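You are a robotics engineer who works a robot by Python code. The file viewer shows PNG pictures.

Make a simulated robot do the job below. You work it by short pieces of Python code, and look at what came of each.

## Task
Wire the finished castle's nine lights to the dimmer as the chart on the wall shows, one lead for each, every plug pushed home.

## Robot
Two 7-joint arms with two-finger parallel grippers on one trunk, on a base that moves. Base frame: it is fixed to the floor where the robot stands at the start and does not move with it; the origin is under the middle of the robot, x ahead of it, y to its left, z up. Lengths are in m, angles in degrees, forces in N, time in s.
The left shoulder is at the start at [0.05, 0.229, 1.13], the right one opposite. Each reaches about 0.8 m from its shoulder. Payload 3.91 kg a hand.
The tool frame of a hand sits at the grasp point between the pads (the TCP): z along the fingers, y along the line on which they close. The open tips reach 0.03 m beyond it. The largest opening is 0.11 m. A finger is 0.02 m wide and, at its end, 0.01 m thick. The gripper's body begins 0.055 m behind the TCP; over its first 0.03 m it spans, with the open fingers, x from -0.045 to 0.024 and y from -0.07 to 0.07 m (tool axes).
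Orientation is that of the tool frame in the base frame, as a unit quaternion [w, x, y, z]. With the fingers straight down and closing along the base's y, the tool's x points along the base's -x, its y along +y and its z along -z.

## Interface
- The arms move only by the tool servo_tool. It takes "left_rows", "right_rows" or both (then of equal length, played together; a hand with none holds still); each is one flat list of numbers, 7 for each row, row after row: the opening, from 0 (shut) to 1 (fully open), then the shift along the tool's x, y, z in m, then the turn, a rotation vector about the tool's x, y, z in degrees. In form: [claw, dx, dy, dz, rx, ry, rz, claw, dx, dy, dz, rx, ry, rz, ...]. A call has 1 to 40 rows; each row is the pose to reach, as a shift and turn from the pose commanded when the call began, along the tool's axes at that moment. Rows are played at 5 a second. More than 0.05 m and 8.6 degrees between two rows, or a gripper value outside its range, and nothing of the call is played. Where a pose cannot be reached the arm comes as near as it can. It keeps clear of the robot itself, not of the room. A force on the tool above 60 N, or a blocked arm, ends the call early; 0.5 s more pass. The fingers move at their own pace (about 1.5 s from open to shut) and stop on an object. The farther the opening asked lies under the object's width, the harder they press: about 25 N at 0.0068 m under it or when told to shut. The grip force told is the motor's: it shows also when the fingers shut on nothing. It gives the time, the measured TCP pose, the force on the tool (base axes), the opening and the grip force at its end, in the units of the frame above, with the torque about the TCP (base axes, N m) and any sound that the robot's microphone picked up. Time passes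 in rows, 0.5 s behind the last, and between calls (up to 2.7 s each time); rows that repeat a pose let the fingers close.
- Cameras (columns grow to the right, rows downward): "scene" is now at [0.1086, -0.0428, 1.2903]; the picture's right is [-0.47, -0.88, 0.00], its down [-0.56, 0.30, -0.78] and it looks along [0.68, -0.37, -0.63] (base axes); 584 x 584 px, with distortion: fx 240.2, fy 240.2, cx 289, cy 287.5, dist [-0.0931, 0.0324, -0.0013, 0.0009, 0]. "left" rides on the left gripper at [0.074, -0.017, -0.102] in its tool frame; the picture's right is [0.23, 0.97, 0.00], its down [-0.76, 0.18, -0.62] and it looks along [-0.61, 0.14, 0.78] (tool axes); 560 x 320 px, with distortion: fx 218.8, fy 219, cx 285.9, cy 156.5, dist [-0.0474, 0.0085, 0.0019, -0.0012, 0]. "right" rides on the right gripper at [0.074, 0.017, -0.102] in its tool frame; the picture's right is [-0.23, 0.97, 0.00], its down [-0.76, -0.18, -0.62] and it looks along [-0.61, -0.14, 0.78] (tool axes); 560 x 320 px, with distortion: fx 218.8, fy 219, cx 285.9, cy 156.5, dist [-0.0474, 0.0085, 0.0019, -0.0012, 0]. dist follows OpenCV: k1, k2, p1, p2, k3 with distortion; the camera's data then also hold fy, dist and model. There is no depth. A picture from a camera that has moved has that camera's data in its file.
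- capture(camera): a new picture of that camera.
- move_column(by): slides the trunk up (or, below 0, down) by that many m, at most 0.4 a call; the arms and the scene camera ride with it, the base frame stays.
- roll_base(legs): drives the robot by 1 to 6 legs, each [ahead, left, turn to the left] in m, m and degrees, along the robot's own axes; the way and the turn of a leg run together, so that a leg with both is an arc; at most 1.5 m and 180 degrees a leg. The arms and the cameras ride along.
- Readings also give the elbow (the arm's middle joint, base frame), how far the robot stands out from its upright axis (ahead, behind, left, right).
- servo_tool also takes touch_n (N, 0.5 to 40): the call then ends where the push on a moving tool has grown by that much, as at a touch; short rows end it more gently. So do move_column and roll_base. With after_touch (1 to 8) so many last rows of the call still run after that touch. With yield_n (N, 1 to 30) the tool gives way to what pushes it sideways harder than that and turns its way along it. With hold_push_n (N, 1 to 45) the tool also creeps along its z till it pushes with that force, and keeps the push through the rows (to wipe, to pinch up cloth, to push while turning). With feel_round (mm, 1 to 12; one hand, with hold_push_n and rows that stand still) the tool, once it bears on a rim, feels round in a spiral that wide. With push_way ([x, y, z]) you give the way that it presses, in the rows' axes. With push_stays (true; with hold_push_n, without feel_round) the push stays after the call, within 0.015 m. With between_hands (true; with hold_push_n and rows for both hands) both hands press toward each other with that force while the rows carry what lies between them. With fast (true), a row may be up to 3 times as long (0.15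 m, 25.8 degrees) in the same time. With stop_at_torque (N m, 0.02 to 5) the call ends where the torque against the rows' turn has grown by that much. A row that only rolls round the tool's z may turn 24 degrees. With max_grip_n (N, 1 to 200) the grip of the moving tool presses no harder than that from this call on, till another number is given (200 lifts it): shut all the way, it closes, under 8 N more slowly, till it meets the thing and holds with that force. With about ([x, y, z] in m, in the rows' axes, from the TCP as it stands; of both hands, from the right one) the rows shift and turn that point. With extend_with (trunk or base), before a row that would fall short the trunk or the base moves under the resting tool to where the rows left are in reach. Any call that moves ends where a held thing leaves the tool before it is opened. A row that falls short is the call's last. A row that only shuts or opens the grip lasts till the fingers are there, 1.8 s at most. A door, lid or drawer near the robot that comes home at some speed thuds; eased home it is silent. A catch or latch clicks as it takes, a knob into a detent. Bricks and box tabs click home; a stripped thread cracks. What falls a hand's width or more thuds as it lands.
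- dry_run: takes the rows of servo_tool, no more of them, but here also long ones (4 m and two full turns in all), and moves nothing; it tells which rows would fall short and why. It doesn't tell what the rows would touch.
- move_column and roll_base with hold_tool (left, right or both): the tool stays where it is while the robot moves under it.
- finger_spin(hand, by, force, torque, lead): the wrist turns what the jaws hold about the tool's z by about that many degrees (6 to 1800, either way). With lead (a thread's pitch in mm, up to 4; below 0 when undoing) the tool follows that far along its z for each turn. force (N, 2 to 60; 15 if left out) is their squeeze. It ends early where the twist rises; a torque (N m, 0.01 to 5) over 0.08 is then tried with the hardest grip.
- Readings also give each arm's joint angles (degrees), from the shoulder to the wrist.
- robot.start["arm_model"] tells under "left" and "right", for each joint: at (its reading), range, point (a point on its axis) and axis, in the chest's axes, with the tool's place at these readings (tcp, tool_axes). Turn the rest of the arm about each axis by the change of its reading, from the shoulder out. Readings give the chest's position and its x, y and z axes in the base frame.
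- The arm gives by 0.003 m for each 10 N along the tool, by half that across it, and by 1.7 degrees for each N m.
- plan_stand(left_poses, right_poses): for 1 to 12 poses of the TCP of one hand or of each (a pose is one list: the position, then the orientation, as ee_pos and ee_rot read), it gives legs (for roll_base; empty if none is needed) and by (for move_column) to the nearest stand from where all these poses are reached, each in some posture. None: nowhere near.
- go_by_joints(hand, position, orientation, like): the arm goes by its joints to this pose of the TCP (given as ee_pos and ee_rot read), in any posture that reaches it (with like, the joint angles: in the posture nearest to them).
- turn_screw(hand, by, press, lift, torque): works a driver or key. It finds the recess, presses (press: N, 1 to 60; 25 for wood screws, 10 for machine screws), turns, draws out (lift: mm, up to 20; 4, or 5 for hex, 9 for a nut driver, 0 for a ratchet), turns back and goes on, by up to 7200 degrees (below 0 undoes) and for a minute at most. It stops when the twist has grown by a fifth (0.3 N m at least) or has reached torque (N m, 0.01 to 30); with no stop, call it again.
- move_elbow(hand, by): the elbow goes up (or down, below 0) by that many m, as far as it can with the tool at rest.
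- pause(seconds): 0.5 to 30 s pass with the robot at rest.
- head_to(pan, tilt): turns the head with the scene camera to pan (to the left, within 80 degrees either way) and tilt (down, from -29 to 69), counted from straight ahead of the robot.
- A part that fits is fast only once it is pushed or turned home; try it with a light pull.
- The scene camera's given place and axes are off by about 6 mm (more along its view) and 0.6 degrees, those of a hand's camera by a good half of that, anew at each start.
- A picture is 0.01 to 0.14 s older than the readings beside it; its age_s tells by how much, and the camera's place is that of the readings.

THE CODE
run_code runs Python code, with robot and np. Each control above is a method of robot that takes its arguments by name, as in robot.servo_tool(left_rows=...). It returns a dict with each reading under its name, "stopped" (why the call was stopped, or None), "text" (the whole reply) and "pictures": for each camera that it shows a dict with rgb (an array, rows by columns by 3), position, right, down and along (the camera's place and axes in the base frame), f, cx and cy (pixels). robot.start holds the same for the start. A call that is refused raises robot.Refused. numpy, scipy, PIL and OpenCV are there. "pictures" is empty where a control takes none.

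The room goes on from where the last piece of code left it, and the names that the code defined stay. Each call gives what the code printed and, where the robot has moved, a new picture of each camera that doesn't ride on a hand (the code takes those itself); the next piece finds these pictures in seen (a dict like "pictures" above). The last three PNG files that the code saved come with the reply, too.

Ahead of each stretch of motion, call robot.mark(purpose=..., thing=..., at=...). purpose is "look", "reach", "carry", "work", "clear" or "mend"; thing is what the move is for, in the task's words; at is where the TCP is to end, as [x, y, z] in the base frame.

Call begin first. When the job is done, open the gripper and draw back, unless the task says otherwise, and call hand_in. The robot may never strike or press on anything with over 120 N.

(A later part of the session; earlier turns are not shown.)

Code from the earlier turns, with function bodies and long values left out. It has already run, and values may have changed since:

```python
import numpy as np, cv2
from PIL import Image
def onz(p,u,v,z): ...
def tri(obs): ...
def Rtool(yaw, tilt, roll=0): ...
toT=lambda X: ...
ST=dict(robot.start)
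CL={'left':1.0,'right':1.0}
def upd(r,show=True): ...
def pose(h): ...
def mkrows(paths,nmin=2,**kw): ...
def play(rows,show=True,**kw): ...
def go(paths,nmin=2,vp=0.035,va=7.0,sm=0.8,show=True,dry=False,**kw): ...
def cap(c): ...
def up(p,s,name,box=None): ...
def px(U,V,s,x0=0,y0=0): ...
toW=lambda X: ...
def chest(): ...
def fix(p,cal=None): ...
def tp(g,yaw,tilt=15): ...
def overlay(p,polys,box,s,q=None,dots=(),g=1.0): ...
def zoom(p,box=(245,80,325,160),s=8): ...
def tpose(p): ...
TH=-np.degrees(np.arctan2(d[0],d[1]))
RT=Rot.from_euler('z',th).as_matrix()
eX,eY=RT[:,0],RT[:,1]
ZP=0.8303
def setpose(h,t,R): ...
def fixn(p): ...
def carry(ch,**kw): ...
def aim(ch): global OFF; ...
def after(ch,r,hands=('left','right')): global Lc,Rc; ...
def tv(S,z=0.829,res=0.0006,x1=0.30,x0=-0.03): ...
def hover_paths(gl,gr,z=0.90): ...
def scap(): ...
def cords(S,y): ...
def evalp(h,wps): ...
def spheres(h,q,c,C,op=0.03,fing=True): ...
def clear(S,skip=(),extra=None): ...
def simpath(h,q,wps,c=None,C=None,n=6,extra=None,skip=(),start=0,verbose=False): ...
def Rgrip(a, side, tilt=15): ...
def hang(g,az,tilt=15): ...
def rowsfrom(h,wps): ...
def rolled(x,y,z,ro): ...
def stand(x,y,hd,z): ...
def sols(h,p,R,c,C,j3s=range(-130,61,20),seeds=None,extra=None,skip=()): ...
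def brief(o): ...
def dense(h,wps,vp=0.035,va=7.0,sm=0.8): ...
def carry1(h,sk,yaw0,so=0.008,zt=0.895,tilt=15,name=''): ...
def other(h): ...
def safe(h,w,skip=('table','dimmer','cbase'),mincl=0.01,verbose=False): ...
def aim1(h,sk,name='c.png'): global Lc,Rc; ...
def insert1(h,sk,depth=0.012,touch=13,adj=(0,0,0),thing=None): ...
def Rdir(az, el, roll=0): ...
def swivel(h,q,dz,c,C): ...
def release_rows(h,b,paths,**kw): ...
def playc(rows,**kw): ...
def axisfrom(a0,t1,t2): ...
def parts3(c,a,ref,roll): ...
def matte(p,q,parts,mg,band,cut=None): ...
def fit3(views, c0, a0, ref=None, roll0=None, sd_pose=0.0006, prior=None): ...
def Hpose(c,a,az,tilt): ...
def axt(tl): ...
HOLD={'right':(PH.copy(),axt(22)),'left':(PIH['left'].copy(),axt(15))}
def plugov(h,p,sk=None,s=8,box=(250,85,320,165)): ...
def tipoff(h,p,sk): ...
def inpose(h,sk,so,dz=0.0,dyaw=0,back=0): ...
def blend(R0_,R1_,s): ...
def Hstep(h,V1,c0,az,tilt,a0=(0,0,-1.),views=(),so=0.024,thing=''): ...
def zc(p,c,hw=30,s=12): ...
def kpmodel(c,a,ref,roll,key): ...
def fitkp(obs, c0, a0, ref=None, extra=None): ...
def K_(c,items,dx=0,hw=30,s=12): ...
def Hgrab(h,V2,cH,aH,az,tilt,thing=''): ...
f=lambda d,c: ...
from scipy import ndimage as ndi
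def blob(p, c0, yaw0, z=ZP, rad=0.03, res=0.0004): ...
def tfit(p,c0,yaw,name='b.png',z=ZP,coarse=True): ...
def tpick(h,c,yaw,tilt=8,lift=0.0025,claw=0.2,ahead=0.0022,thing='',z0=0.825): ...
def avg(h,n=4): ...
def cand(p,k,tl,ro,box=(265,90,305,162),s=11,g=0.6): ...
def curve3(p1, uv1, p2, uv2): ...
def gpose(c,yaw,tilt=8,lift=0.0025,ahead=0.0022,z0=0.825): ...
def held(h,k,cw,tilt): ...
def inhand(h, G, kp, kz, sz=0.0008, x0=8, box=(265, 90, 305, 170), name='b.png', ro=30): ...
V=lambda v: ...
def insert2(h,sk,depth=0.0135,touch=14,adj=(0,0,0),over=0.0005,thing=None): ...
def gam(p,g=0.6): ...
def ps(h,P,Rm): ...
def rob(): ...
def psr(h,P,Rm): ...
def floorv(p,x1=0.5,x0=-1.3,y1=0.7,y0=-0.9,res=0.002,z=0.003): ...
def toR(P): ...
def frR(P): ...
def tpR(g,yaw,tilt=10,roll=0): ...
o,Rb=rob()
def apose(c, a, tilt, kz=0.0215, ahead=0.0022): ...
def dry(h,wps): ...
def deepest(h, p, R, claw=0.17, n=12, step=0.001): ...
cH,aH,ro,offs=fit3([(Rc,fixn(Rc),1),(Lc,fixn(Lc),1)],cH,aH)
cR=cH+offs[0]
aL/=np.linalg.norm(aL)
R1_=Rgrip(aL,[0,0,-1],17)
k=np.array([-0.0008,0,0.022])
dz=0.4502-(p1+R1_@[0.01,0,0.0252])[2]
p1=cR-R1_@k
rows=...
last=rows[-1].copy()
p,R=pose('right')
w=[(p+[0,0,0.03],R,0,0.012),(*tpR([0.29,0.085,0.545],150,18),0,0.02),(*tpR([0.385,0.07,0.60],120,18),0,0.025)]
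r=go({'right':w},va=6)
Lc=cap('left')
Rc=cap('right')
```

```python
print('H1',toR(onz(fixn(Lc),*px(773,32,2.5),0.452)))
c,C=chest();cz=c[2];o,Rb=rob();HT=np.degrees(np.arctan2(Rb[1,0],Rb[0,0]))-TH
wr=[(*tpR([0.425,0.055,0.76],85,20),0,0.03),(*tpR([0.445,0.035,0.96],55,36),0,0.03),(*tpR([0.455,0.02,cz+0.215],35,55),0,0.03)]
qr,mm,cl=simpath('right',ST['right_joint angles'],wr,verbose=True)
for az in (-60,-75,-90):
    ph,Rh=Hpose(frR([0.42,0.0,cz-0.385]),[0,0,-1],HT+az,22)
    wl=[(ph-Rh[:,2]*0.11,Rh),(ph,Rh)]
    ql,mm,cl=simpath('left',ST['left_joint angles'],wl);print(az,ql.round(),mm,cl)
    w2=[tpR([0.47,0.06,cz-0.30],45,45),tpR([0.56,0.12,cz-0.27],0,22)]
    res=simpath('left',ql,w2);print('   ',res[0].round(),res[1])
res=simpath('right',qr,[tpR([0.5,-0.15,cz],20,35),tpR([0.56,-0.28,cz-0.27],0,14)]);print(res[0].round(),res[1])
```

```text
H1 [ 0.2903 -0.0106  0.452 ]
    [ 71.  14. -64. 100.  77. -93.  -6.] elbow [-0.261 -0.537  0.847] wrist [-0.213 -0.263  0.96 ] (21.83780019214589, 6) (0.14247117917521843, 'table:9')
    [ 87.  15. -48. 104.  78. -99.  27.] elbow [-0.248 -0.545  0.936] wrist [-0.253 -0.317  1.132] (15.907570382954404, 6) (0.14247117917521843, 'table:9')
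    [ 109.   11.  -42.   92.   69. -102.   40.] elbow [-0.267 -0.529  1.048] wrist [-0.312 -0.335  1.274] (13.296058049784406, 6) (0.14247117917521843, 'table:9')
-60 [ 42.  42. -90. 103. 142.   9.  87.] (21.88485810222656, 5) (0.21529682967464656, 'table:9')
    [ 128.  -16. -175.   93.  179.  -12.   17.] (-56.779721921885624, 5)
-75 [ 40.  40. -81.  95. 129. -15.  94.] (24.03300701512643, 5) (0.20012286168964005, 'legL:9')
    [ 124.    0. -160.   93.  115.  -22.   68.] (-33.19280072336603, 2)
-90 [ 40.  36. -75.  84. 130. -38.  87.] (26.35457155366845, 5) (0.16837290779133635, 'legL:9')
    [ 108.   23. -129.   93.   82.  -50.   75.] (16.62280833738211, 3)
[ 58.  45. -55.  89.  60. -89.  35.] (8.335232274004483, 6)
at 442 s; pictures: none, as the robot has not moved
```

```python
for az in (-90,-100,-110,-120):
    ph,Rh=Hpose(frR([0.42,0.0,cz-0.385]),[0,0,-1],HT+az,22)
    ql,mm,cl=simpath('left',ST['left_joint angles'],[(ph-Rh[:,2]*0.11,Rh),(ph,Rh)]);print(az,ql.round(),mm)
    for w2 in ([tpR([0.56,0.12,cz-0.27],0,22)],[tpR([0.46,0.08,cz-0.33],az+170,30),tpR([0.56,0.12,cz-0.27],0,22)],[tpR([0.47,0.09,cz-0.33],az+150,25),tpR([0.56,0.12,cz-0.27],0,22)]):
        res=simpath('left',ql,w2,n=10);print('   ',res[0].round(),res[1])
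```

```text
-90 [ 40.  36. -75.  84. 130. -38.  87.] (26.35457155366845, 5)
    [  90.   31. -103.   93.   68.  -68.   69.] (40.83059482354112, 5)
    [ 105.   25. -125.   93.   80.  -53.   74.] (11.266415702513086, 7)
    [ 103.   26. -121.   93.   78.  -56.   73.] (24.948950391085035, 3)
-100 [ 43.  32. -74.  76. 130. -52.  83.] (27.966187889785516, 5)
    [  88.   31. -100.   93.   67.  -70.   68.] (40.10911346425674, 5)
    [ 101.   27. -119.   93.   76.  -58.   73.] (17.28109328433615, 7)
    [  98.   28. -115.   93.   74.  -60.   72.] (31.084534925461924, 3)
-110 [ 46.  26. -74.  66. 130. -65.  78.] (29.277080462374528, 5)
    [ 86.  31. -98.  93.  66. -71.  68.] (40.00674255806962, 5)
    [  99.   28. -115.   93.   74.  -60.   72.] (23.56759272274749, 7)
    [  95.   29. -110.   93.   72.  -63.   71.] (31.959092533833783, 6)
-120 [ 49.  20. -74.  55. 129. -77.  73.] (23.68800038309179, 6)
    [ 85.  31. -97.  93.  65. -72.  67.] (38.23376084347322, 6)
    [  96.   29. -112.   93.   73.  -62.   71.] (25.383589135831215, 6)
    [  93.   30. -107.   93.   70.  -66.   70.] (32.913913714456015, 6)
at 442 s; pictures: none, as the robot has not moved
```

```python
AZ=-100
ph,Rh=Hpose(frR([0.42,0.0,cz-0.385]),[0,0,-1],HT+AZ,24)
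wl=[(ph-Rh[:,2]*0.12+Rh[:,1]*0.035,Rh,0.3)]
robot.mark(purpose='carry',thing='fallen lead, raised so its other plug hangs free',at=list(wr[-1][0]+[0,0,0.25]))
r=go({'right':wr,'left':wl},va=6);print(r.get('heard'))
r=upd(robot.move_column(by=0.25));print(ST['chest position'],r.get('heard'))
Lc=cap('left');up(gam(Lc,0.8),2.5,'a.png')
```

```text
t 446.8 stopped: None
  extra {"left joints allow a turn about the tool's z of": [260.0, -100.0], "right joints allow a turn about the tool's z of": [140.0, -210.0], 'heard': 'thud'}
  left [0.2407, -0.0462, 0.6081] F [-0.4, 0.2, 0.3] op 0.0335 0.0 q [ 44.  51. -71.  88. 134. -59.  83.] elb [0.0416, 0.2846, 0.788]
  right [0.2712, -0.1672, 1.1652] F [0.7, -0.5, -0.3] op 0.0105 24.5 q [ 108.   11.  -42.   92.   69. -102.   40.] elb [0.1599, -0.4487, 1.05]
thud
t 450.6 stopped: None
  left [0.2407, -0.0454, 0.8586] F [-0.3, 0.0, 0.1] op 0.0335 0.1 q [ 45.  51. -72.  89. 135. -58.  83.] elb [0.042, 0.2855, 1.0407]
  right [0.2717, -0.1663, 1.4153] F [0.4, -0.5, 0.8] op 0.0105 24.8 q [ 109.   11.  -42.   92.   70. -101.   40.] elb [0.1601, -0.45, 1.2981]
[-0.1685, -0.1664, 1.1837] None
at 451 s; pictures: scene, a.png
```

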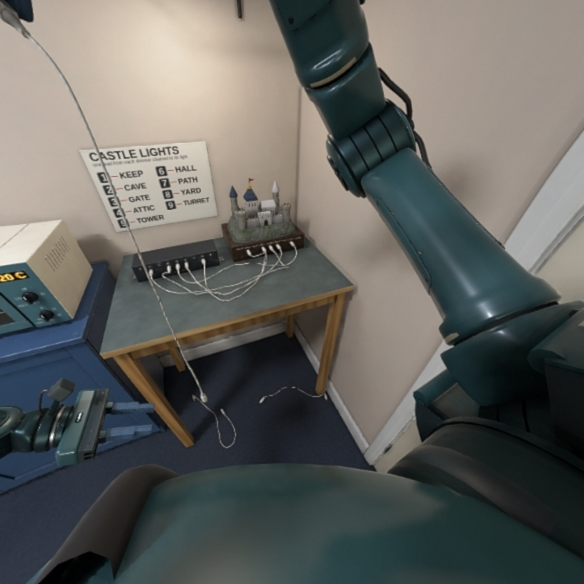

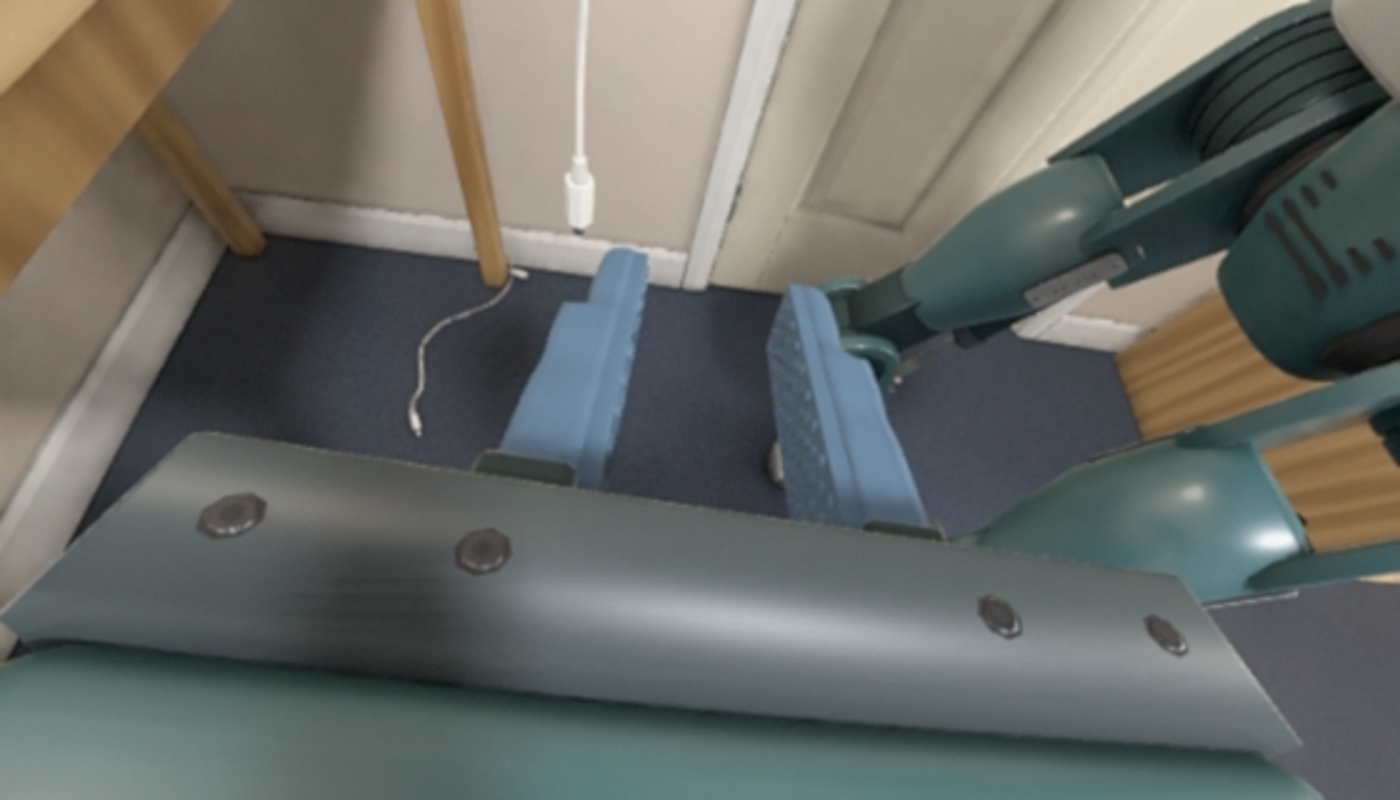

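```python
def track(h,uv,n=6,hw=30):
    out=[];ims=[]
    for i in range(n):
        p=cap(h);I=p['rgb'][:,:,:].astype(float).mean(2);B=ndi.uniform_filter(I,(11,7))-ndi.uniform_filter(I,(11,25))
        y0,x0=max(uv[1]-hw,0),uv[0]-hw;W=B[y0:uv[1]+hw,x0:uv[0]+hw];j,i_=np.unravel_index(W.argmax(),W.shape);out.append((x0+i_,y0+j));ims.append(zoom(p,(uv[0]-hw,uv[1]-hw,uv[0]+hw,uv[1]+hw),4))
    Image.fromarray(np.hstack(ims)).save('b.png');print(out);return p,out
Lc,tr=track('left',(232,78))
Sc=cap('scene');u=tr[-1]
c0,e=tri([(fixn(Lc),*u),(fix(Sc),204.5,398)]);print(toR(c0),e)
up(Sc,8,'a.png',box=(174,368,234,428))
```

```text
[(np.int64(233), np.int64(79)), (np.int64(233), np.int64(79)), (np.int64(233), np.int64(79)), (np.int64(233), np.int64(79)), (np.int64(233), np.int64(79)), (np.int64(233), np.int64(79))]
[0.4372 0.0025 0.7785] [0.0006, 0.0006]
at 456 s; pictures: b.png, a.png
```

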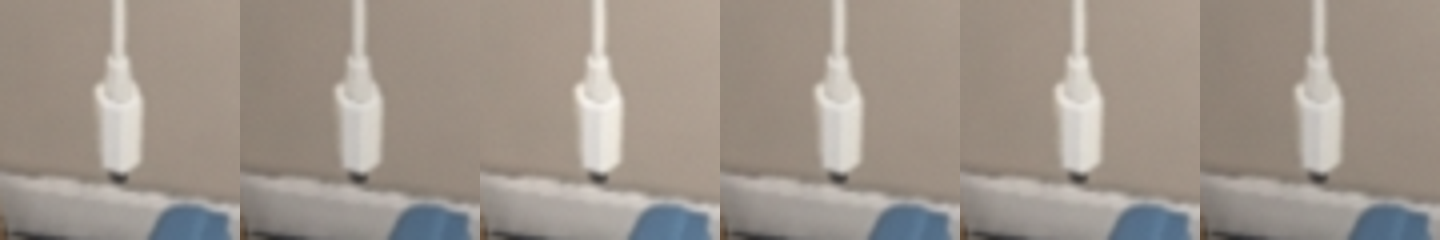

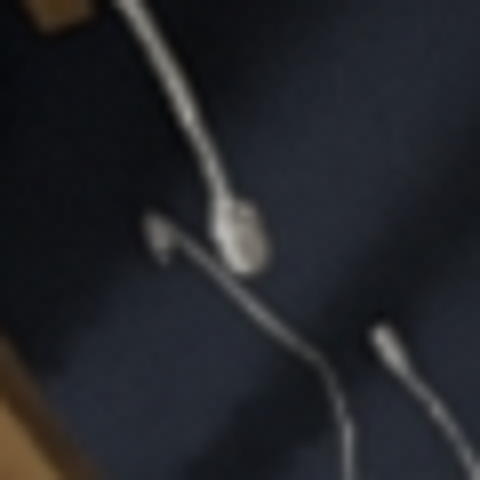

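```python
V1=Lc
V2,cH,aH=Hstep('left',V1,c0,HT+AZ,22,views=[(Sc,fix(Sc),0.5)],thing='hanging plug of lead 1')
```

```text
fit [-0.1955 -0.239   0.7798] axis [-0.012 -0.004 -1.   ] roll 10 cost 2.04 offs [[-0.1, 0.0, -0.1], [1.1, 0.1, 0.6]]
left [ 44.  28. -74.  66. 133. -56.  78.] ((29.347169710131936, 5), (0.10972251578120065, 'table:9'))
t 458.6 stopped: None
  extra {"left joints allow a turn about the tool's z of": [260.0, -110.0]}
  left [0.2763, -0.1317, 0.7968] F [0.4, 0.4, -0.2] op 0.0335 0.1 q [ 44.  30. -73.  67. 134. -58.  77.] elb [0.0879, 0.1943, 0.9892]
  right [0.2719, -0.1663, 1.4155] F [-0.3, -0.9, -0.2] op 0.0105 24.6 q [ 109.   11.  -42.   92.   70. -101.   40.] elb [0.161, -0.4526, 1.3002]
fit [-0.1972 -0.2455  0.7714] axis [-0.037  0.14  -0.989] roll 43 cost 11.31 offs [[2.6, -1.1, 0.6], [-2.7, 1.0, -0.6]]
at 459 s; pictures: scene, a.png, c.png
```

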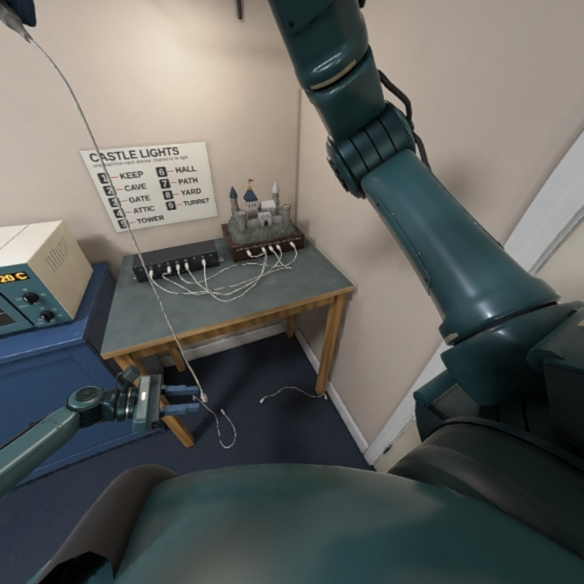

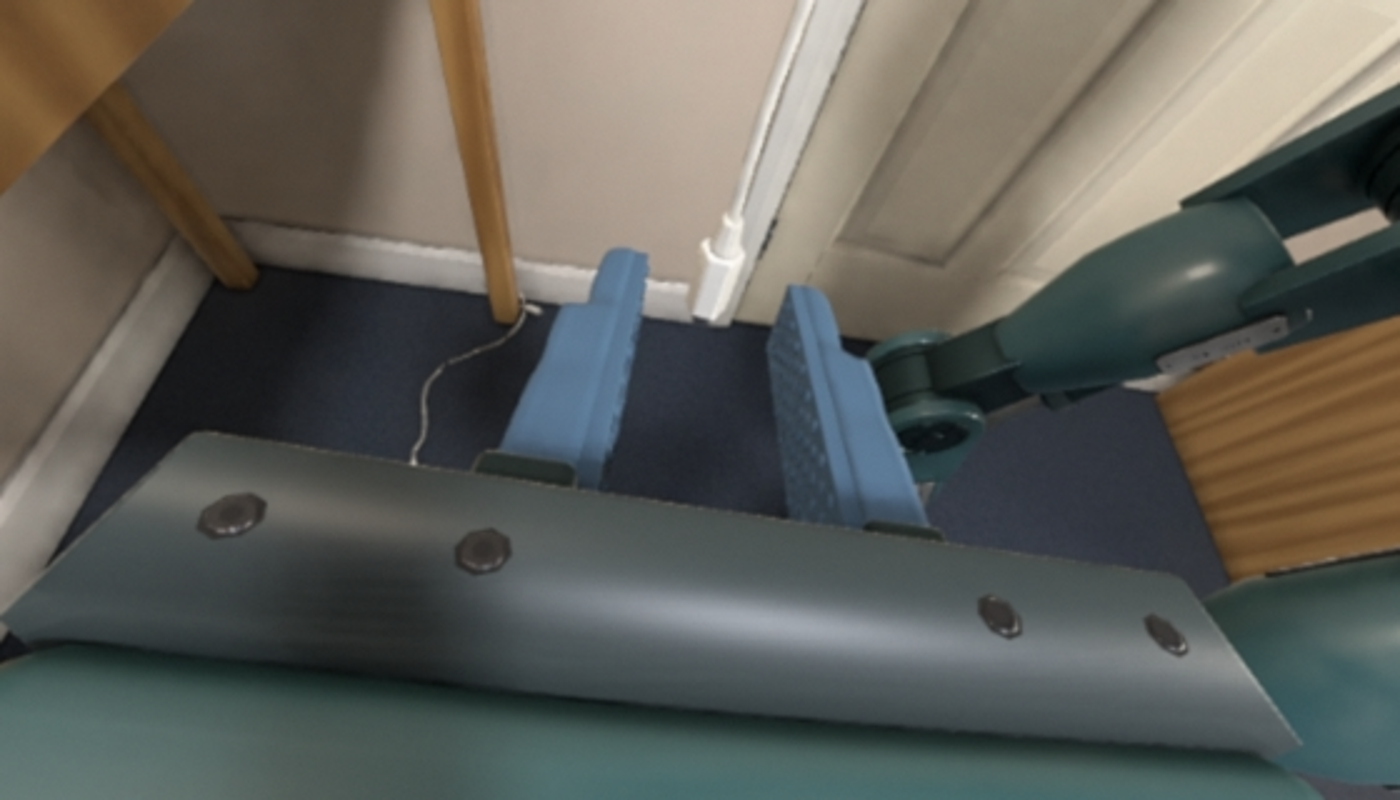

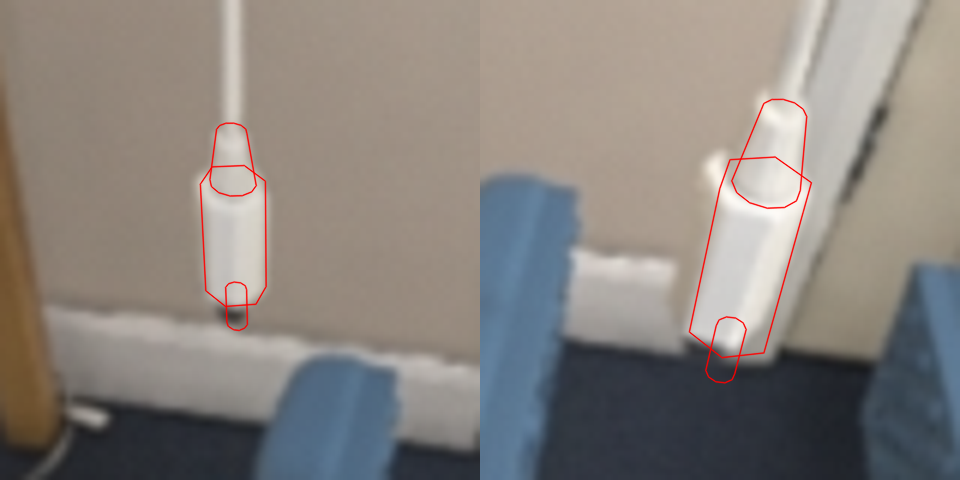

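```python
V2=avg('left',3)
c1=toW([-0.1955,-0.239,0.7798]);a1=RT@[-0.012,-0.004,-1]
Image.fromarray(np.hstack([zc(V1,(233,77),24,14),zc(V2,(287,107),24,14)])).save('a.png')
Image.fromarray(overlay(V2,parts3(c1,a1,eX,np.radians(10)),(257,77,317,137),11,q=fixn(V2))).save('b.png')
```

```text
at 463 s; pictures: a.png, b.png
```

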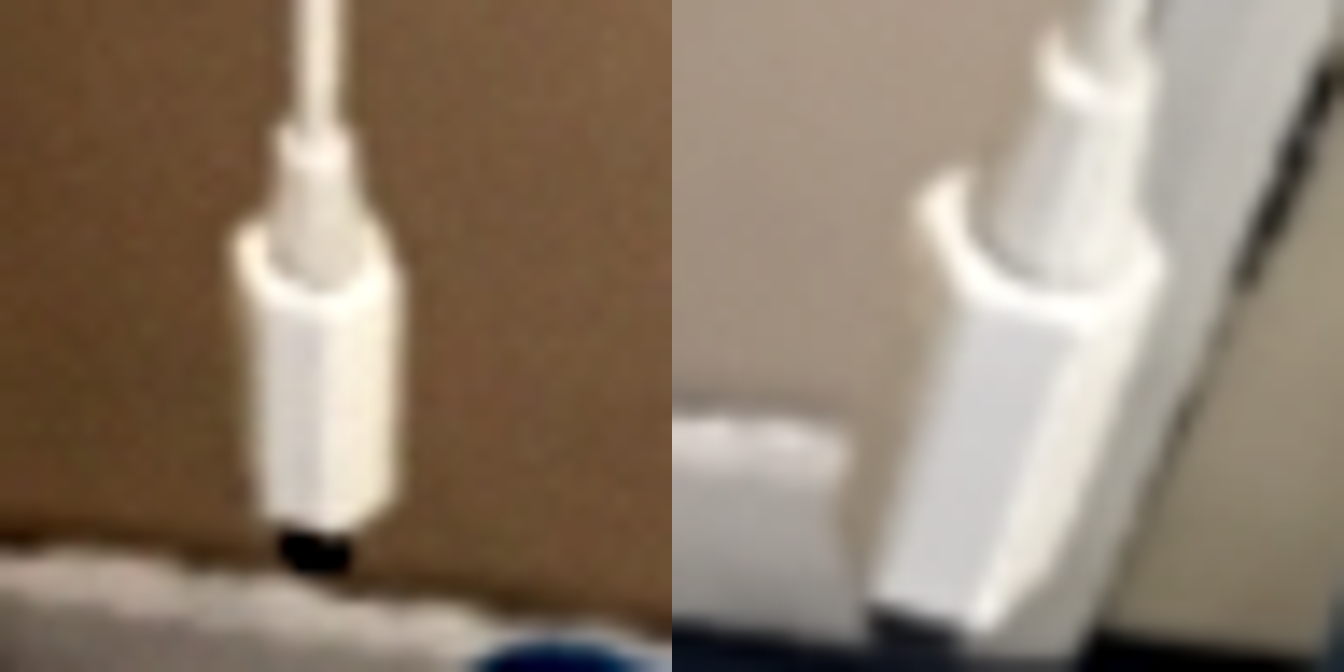

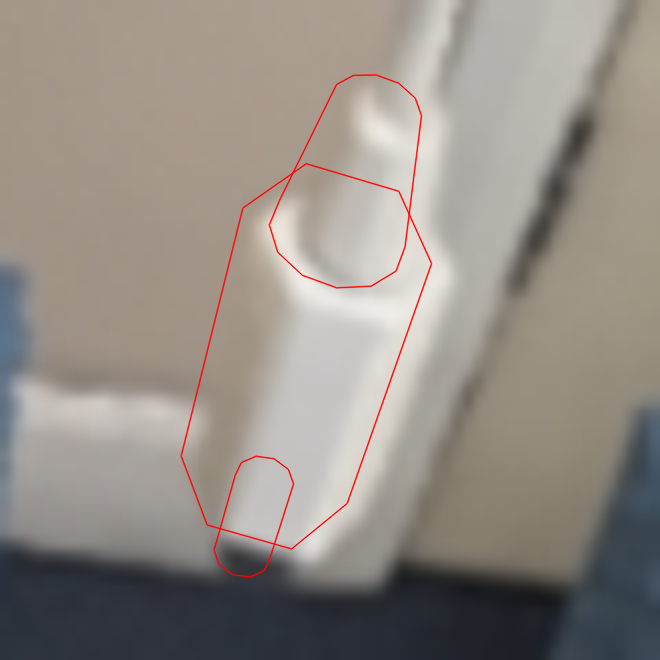

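```python
k1=K_((233,77),[('boot',(317,135)),(('r',0),(232,243)),(('r',1),(262,305)),(('r',2),(338,315)),(('r',3),(403,270)),(('f',1),(268,520)),(('f',2),(335,535)),(('f',3),(393,497))],0,24,14)
k2=K_((287,107),[('boot',(1098,62)),(('r',0),(915,203)),(('r',1),(965,300)),(('r',2),(1085,325)),(('r',3),(1168,262)),(('f',1),(872,598)),(('f',2),(985,632)),(('f',3),(1050,565))],672,24,14)
cH,aH,offs=fitkp([(V1,fixn(V1),k1,0.4),(V2,fixn(V2),k2,0.4)],c1,a1)
Image.open('c.png').save('a.png')
assert np.linalg.norm(cH-c1)<0.006 and aH[2]<-0.99
aV=0.5*(aH+[0,0,-1]);aV/=np.linalg.norm(aV)
Hgrab('left',V2,cH+offs[1],aV,HT+AZ,22,thing='hanging plug of lead 1')
```

```text
kp fit [-0.1958 -0.2371  0.7813] axis [ 0.001 -0.013 -1.   ] cost 7.3 sd [0.6 1.5 1.7 0.5 0.3] offs [[0.3, -0.0, 0.0], [-0.3, 0.0, -0.0]]
t 464.6 stopped: None
  extra {'left_mean force': [0.25, -0.05, 0.05], 'right_mean force': [-0.17, -0.1, -0.27], "left joints allow a turn about the tool's z of": [250.0, -110.0]}
  left [0.2742, -0.1528, 0.7893] F [-0.7, -0.6, 0.5] op 0.0109 24.6 q [ 43.  28. -73.  66. 133. -56.  77.] elb [0.0874, 0.1844, 0.9846]
  right [0.2718, -0.1664, 1.4157] F [0.4, -0.4, 0.7] op 0.0105 25.2 q [ 109.   11.  -42.   92.   70. -101.   40.] elb [0.161, -0.4526, 1.3002]
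in hand by kinematics [-0.002   0.0024  0.0188] [-0.9278  0.003   0.3732]
at 465 s; pictures: scene, c.png, a.png, b.png
```

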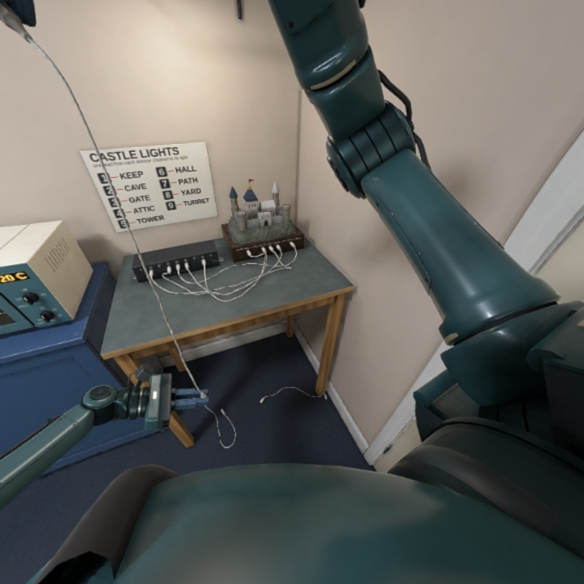

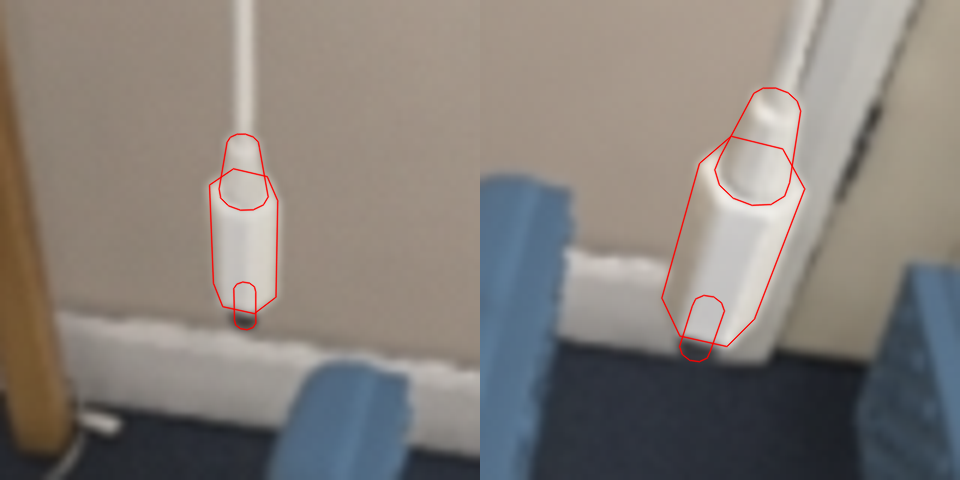

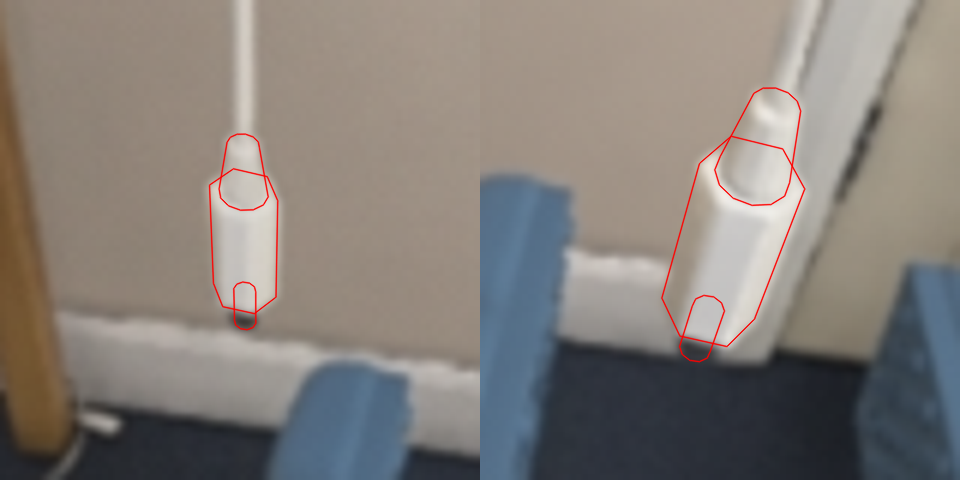

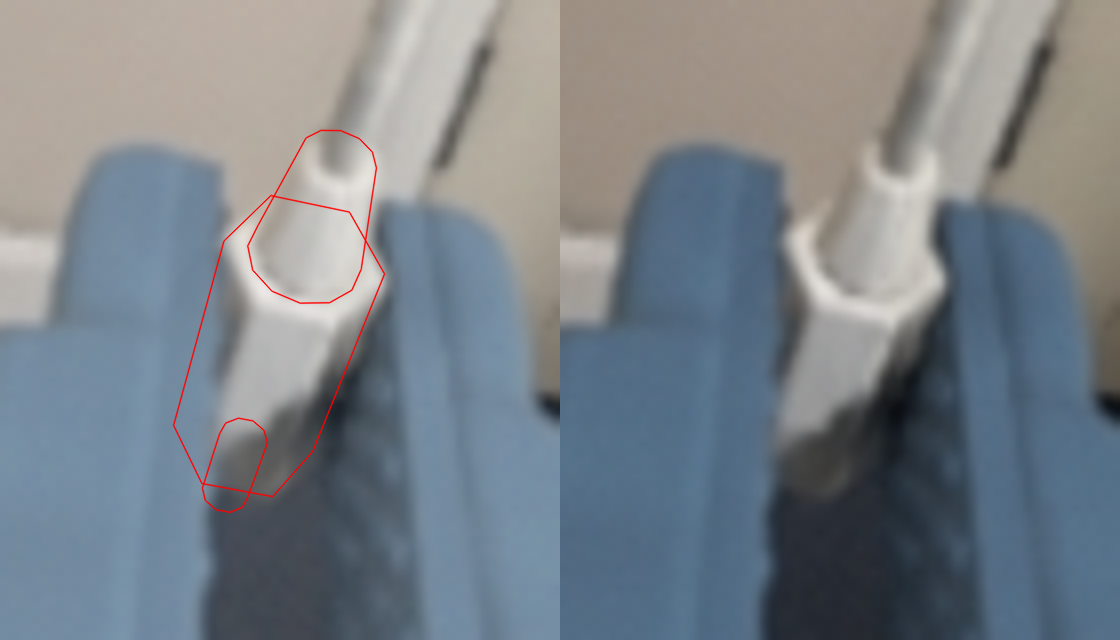

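```python
S=avg('scene',4);up(S,7,'a.png',box=(125,225,315,315))
Rc=avg('right',2);Image.fromarray(np.hstack([plugov('right',Rc,box=(250,75,320,155)),zoom(Rc,(250,75,320,155))])).save('b.png');print(HOLD)
```

```text
{'right': (array([-0.    ,  0.    ,  0.0262]), array([-0.9781,  0.    ,  0.2079])), 'left': (array([-0.002 ,  0.    ,  0.0187]), array([-0.9272,  0.    ,  0.3746]))}
at 470 s; pictures: a.png, b.png
```

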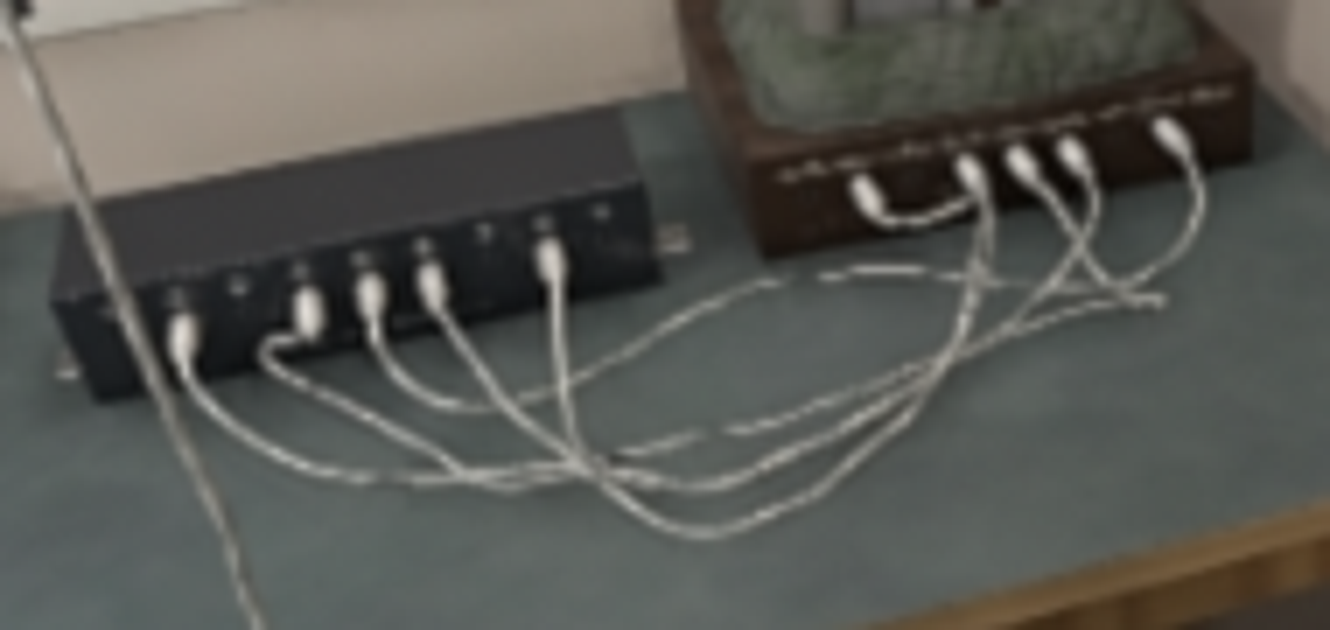

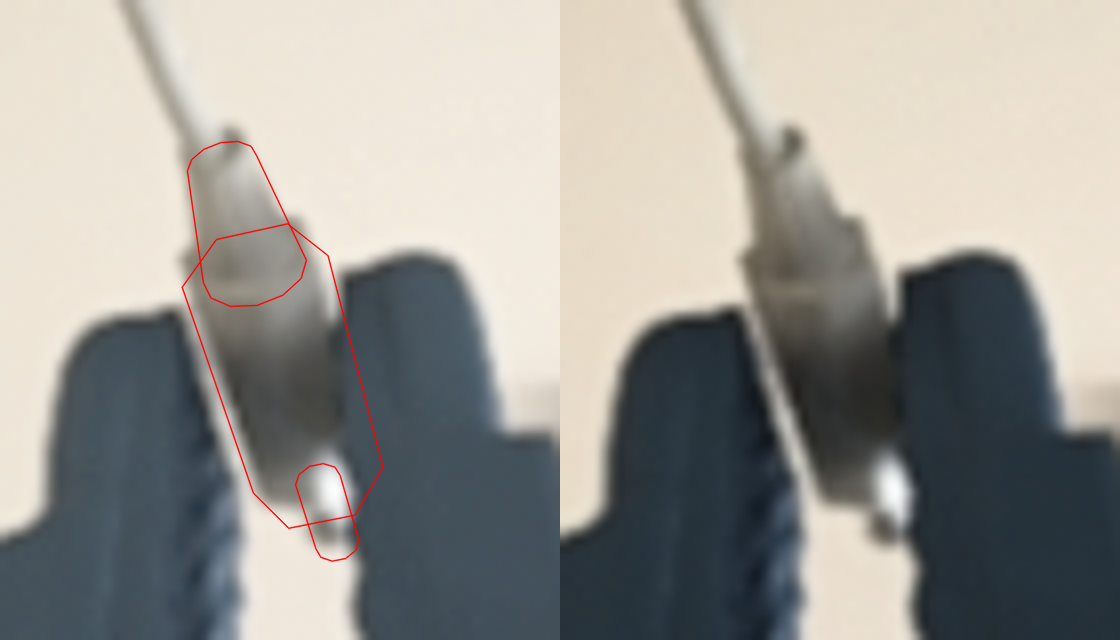

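```python
HOLD['right']=(np.array([0.0008,0,0.0275]),axt(13))
def stagger(A,delay):
    # A: {hand: rows}; delay: {hand: rows to wait}
    out={h:np.vstack([[[CL[h],0,0,0,0,0,0]]*delay.get(h,0),v]) if delay.get(h,0) else v for h,v in A.items()};n=max(len(v) for v in out.values())
    return {h:np.vstack([v]+[v[-1]]*(n-len(v))) for h,v in out.items()}
o,Rb=rob();HT=np.degrees(np.arctan2(Rb[1,0],Rb[0,0]))-TH;print(HT)
wr=[(*tpR([0.46,-0.14,1.22],15,42),0),(*tpR([0.44,-0.29,1.02],-HT,22),0)]
wl=[(*tpR([0.48,0.10,1.0],-HT,24),0)]
safe('right',wr);safe('left',wl)
rows=stagger({'right':mkrows({'right':wr})['right'],'left':mkrows({'left':wl},va=7.5)['left']},{'left':5});print(len(rows['left']))
robot.mark(purpose='carry',thing='lead 1 back to the table',at=list(wr[-1][0]+Rb[:,0]*0.3))
playc(rows)
Lc=cap('left');up(gam(Lc,0.7),2.5,'a.png');S=cap('scene');up(S,1.5,'b.png')
```

```text
5.642463945476633
right [ 56.  64. -44. 126.  67. -98.  56.] ((5.1180783563938945, 6), (-0.021023560292058027, 'wall:2'))
Traceback (most recent call last):
  File "code140", line 9, in <module>
    safe('right',wr);safe('left',wl)
    ~~~~^^^^^^^^^^^^
  File "code54", line 15, in safe
    res=simpath(h,ST[h+'_joint angles'],w,extra=other(h),skip=skip,verbose=verbose);print(h,res[0].round(),res[1:]);assert res[1][0]>0.5 and res[2][0]>mincl
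                                                                                                                           ^^^^^^^^^^^^^^^^^^^^^^^^^^^^^^^^^
AssertionError
at 470 s; pictures: none, as the robot has not moved
```

```python
c,C=chest();c2=c+Rb[:,0]*0.305
for P,yaw,tl in (([0.50,-0.22,1.02],0,22),([0.50,-0.20,1.02],-10,22),([0.52,-0.24,1.02],-5,22),([0.48,-0.18,1.02],0,25)):
    wr=[tpR([0.49,-0.10,1.22],15,45),tpR(P,yaw-HT,tl)]
    qr,mm,cl=simpath('right',ST['right_joint angles'],wr);print(P,qr.round(),mm,cl)
    for gq in ([0.11,-0.58],[0.09,-0.52]):
        res=simpath('right',qr,[tp([gq[0]+0.02,gq[1]+0.02,0.9],0,15),tp([*gq,ZP],0,13),tp([0.2,-0.53,0.92],0,13),inpose('right','c3',0.0)],c=c2,C=C,skip=('table','cbase'));print('    ',gq,res[0].round(),res[1:])
```

```text
[0.5, -0.22, 1.02] [  66.   46.  -54.  113.   61. -102.   59.] (8.847369248507334, 6) (0.046458093389873015, 'wall:2')
     [0.11, -0.58] [ 57.  45. -57.  78.  59. -82.  32.] ((15.758217120206837, 6), (-0.019962181469769066, 'wall:2'))
     [0.09, -0.52] [ 57.  45. -58.  78.  60. -81.  32.] ((14.849245145894187, 6), (-0.00542244132149243, 'wall:2'))
[0.5, -0.2, 1.02] [  67.   41.  -56.  112.   57. -107.   72.] (6.643358315754838, 6) (0.0717087821035944, 'wall:2')
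     [0.11, -0.58] [ 57.  45. -58.  78.  59. -81.  32.] ((11.106212481563858, 6), (-0.02004844980190383, 'wall:2'))
     [0.09, -0.52] [ 58.  45. -58.  78.  60. -81.  32.] ((10.210186029775002, 6), (-0.005598616072975779, 'wall:2'))
[0.52, -0.24, 1.02] [  66.   46.  -54.  108.   59. -102.   59.] (8.93124749387323, 6) (0.04704515780795866, 'wall:2')
     [0.11, -0.58] [ 57.  45. -57.  78.  59. -81.  32.] ((15.926725624167887, 6), (-0.019969690601605403, 'wall:2'))
     [0.09, -0.52] [ 57.  45. -58.  78.  60. -81.  32.] ((15.054796841205572, 6), (-0.005428666304216165, 'wall:2'))
[0.48, -0.18, 1.02] [  66.   42.  -57.  119.   57. -105.   67.] (8.130797407233388, 6) (0.06465718559080709, 'wall:2')
     [0.11, -0.58] [ 57.  45. -58.  78.  60. -81.  32.] ((13.788128631125815, 6), (-0.02009141909337779, 'wall:2'))
     [0.09, -0.52] [ 58.  45. -58.  78.  60. -81.  32.] ((12.765111321018736, 6), (-0.005658406042471628, 'wall:2'))
at 470 s; pictures: none, as the robot has not moved
```

```python
wr=[(*tpR([0.49,-0.10,1.22],15,45),0),(*tpR([0.50,-0.22,1.02],-HT,22),0)]
wl=[(*tpR([0.49,0.11,1.0],-HT,24),0)]
safe('right',wr);safe('left',wl)
rows=stagger({'right':mkrows({'right':wr})['right'],'left':mkrows({'left':wl},va=7.5)['left']},{'left':5});print(len(rows['left']))
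robot.mark(purpose='carry',thing='lead 1 back to the table',at=list(wr[-1][0]+Rb[:,0]*0.3))
playc(rows)
Lc=cap('left');up(gam(Lc,0.7),2.5,'a.png');Rc=cap('right');up(gam(Rc,0.7),2.5,'b.png')
```

```text
right [  66.   46.  -54.  113.   61. -102.   59.] ((8.847369248507334, 6), (0.046458093389873015, 'wall:2'))
left [ 96.  38. -96. 113.  71. -78.  73.] ((30.734611286231114, 4), (0.14802631432892716, 'legL:9'))
23
t 475.2 stopped: None
  extra {"left joints allow a turn about the tool's z of": [250.0, -100.0], "right joints allow a turn about the tool's z of": [120.0, -240.0]}
  left [0.3117, -0.0642, 1.0193] F [0.0, 0.3, -0.6] op 0.0105 25.6 q [ 95.  38. -94. 114.  70. -80.  72.] elb [0.1458, 0.231, 1.206]
  right [0.3171, -0.3952, 1.0425] F [0.2, -0.9, -0.1] op 0.0105 25.4 q [ 74.  50. -65. 113.  65. -97.  62.] elb [0.0824, -0.623, 1.1358]
at 477 s; pictures: scene, a.png, b.png
```

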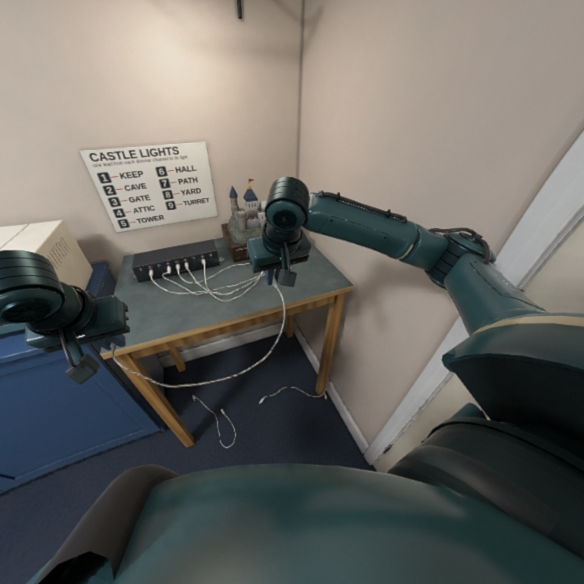

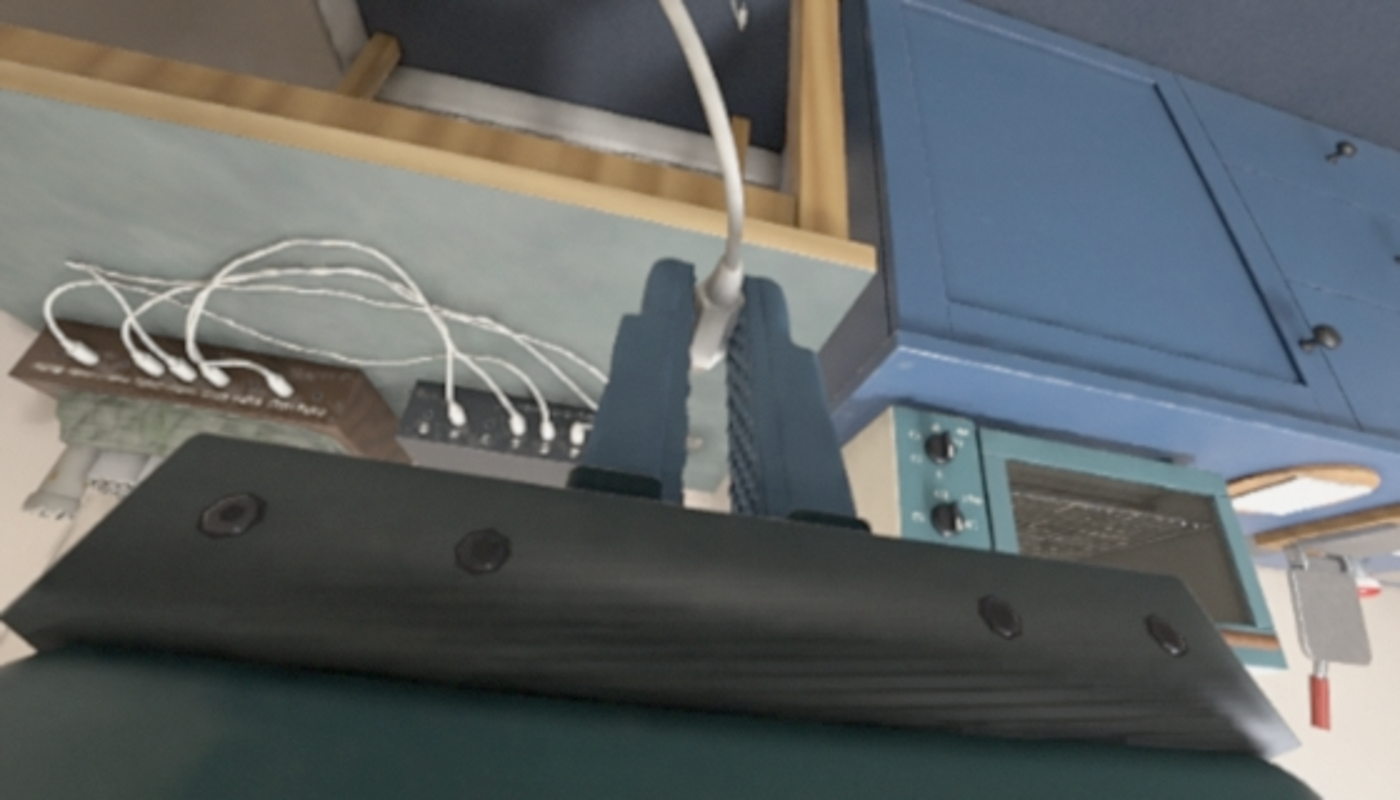

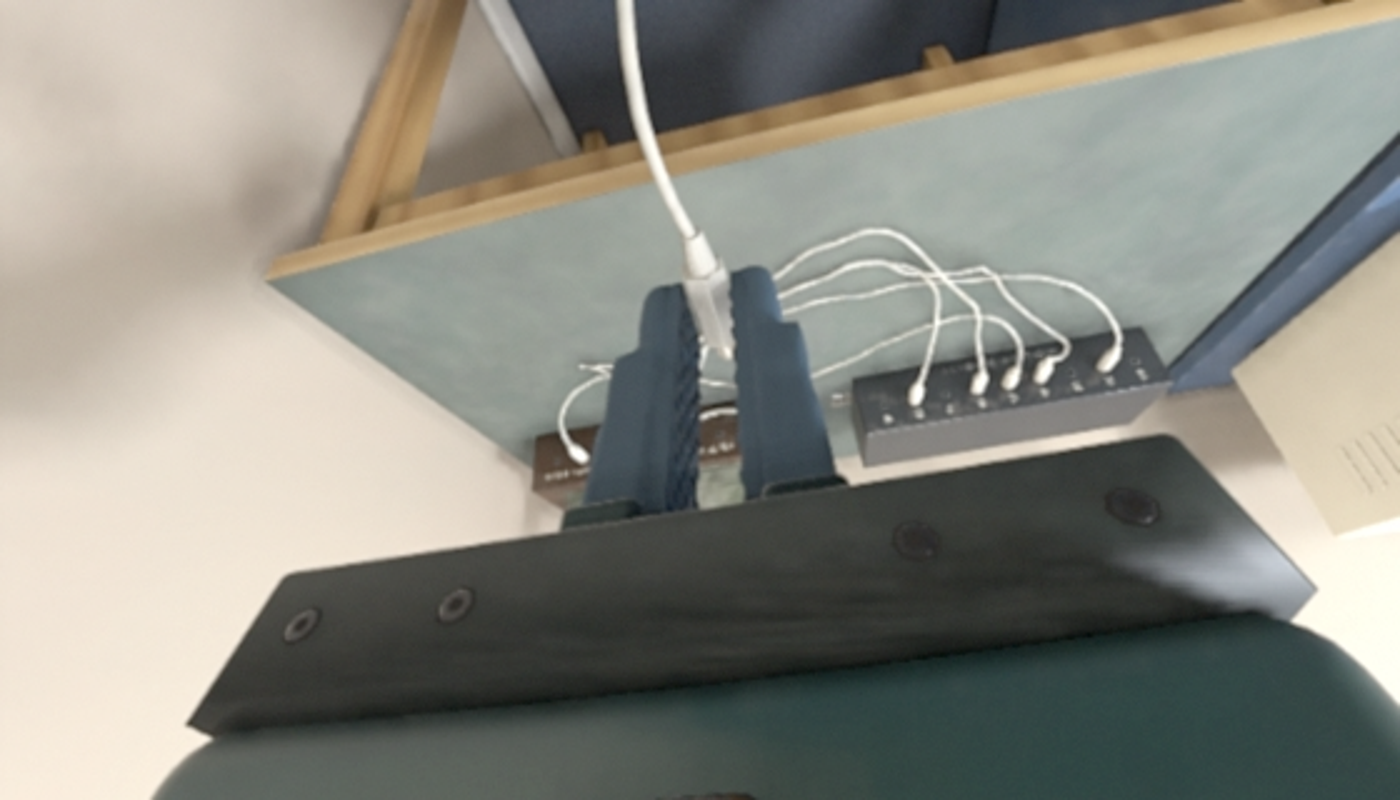

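```python
r=upd(robot.roll_base(legs=[[0.30,0.0,0.0]]));print(toT(rob()[0]),ST['robot x, y, heading'])
def plugpose(h,cT,yaw=0):
    c_,a_=HOLD[h];R=Rtool(TH+yaw,np.degrees(np.arctan2(a_[2],-a_[0])));return toW(cT)-R@c_,R
wr=[(*plugpose('right',[0.21,-0.44,0.90]),0),(*plugpose('right',[0.215,-0.44,0.838]),0,0.014)]
wl=[(*inpose('left','d1',0.009,0.045,0,0.045),0),(*inpose('left','d1',0.009,0.006,0,0.008),0,0.014),(*inpose('left','d1',0.009),0,0.006)]
safe('right',wr);safe('left',wl)
robot.mark(purpose='carry',thing='plugs of lead 1',at=list(wl[-1][0]))
go({'right':wr,'left':wl})
Rc=cap('right');up(Rc,2.5,'b.png');aim1('left','d1')
```

```text
t 481.5 stopped: None
  left [0.622, -0.0727, 1.0187] F [0.4, 0.1, -0.3] op 0.0105 25.3 q [ 95.  38. -94. 114.  70. -80.  72.] elb [0.4526, 0.227, 1.2045]
  right [0.6269, -0.4017, 1.0411] F [0.0, 0.2, -0.1] op 0.0106 24.7 q [ 74.  50. -65. 113.  65. -97.  62.] elb [0.3924, -0.6309, 1.1352]
[-0.3226 -0.258   0.    ] [0.1404, -0.1744, -1.0]
right [ 60.  46. -73.  96.  58. -79.  54.] ((20.123862889993376, 6), (0.06413262061381471, 'wall:2'))
left [ 81.  22. -99.  75.  66. -62.  56.] ((33.51005628663857, 4), (0.07942374197695483, 'oven:4'))
t 484.6 stopped: None
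  extra {"left joints allow a turn about the tool's z of": [230.0, -170.0], "right joints allow a turn about the tool's z of": [190.0, -230.0]}
  left [0.7384, -0.0877, 0.8801] F [-0.6, 0.7, 0.5] op 0.0105 24.8 q [ 80.  22. -99.  76.  65. -62.  56.] elb [0.4858, 0.1501, 1.1318]
  right [0.6472, -0.4186, 0.8668] F [-0.7, -0.3, 0.3] op 0.0106 25.3 q [ 59.  46. -72.  96.  58. -79.  54.] elb [0.3854, -0.6181, 1.0696]
left (['d3'], array([-0.2,  0.2, -0.6]), np.float64(0.01314704176814985)) off [10.6 -2.  -1.1] axis [1.    0.004 0.006] F [-0.7  0.6  0.5]
at 486 s; pictures: scene, b.png, a.png, c.png
```

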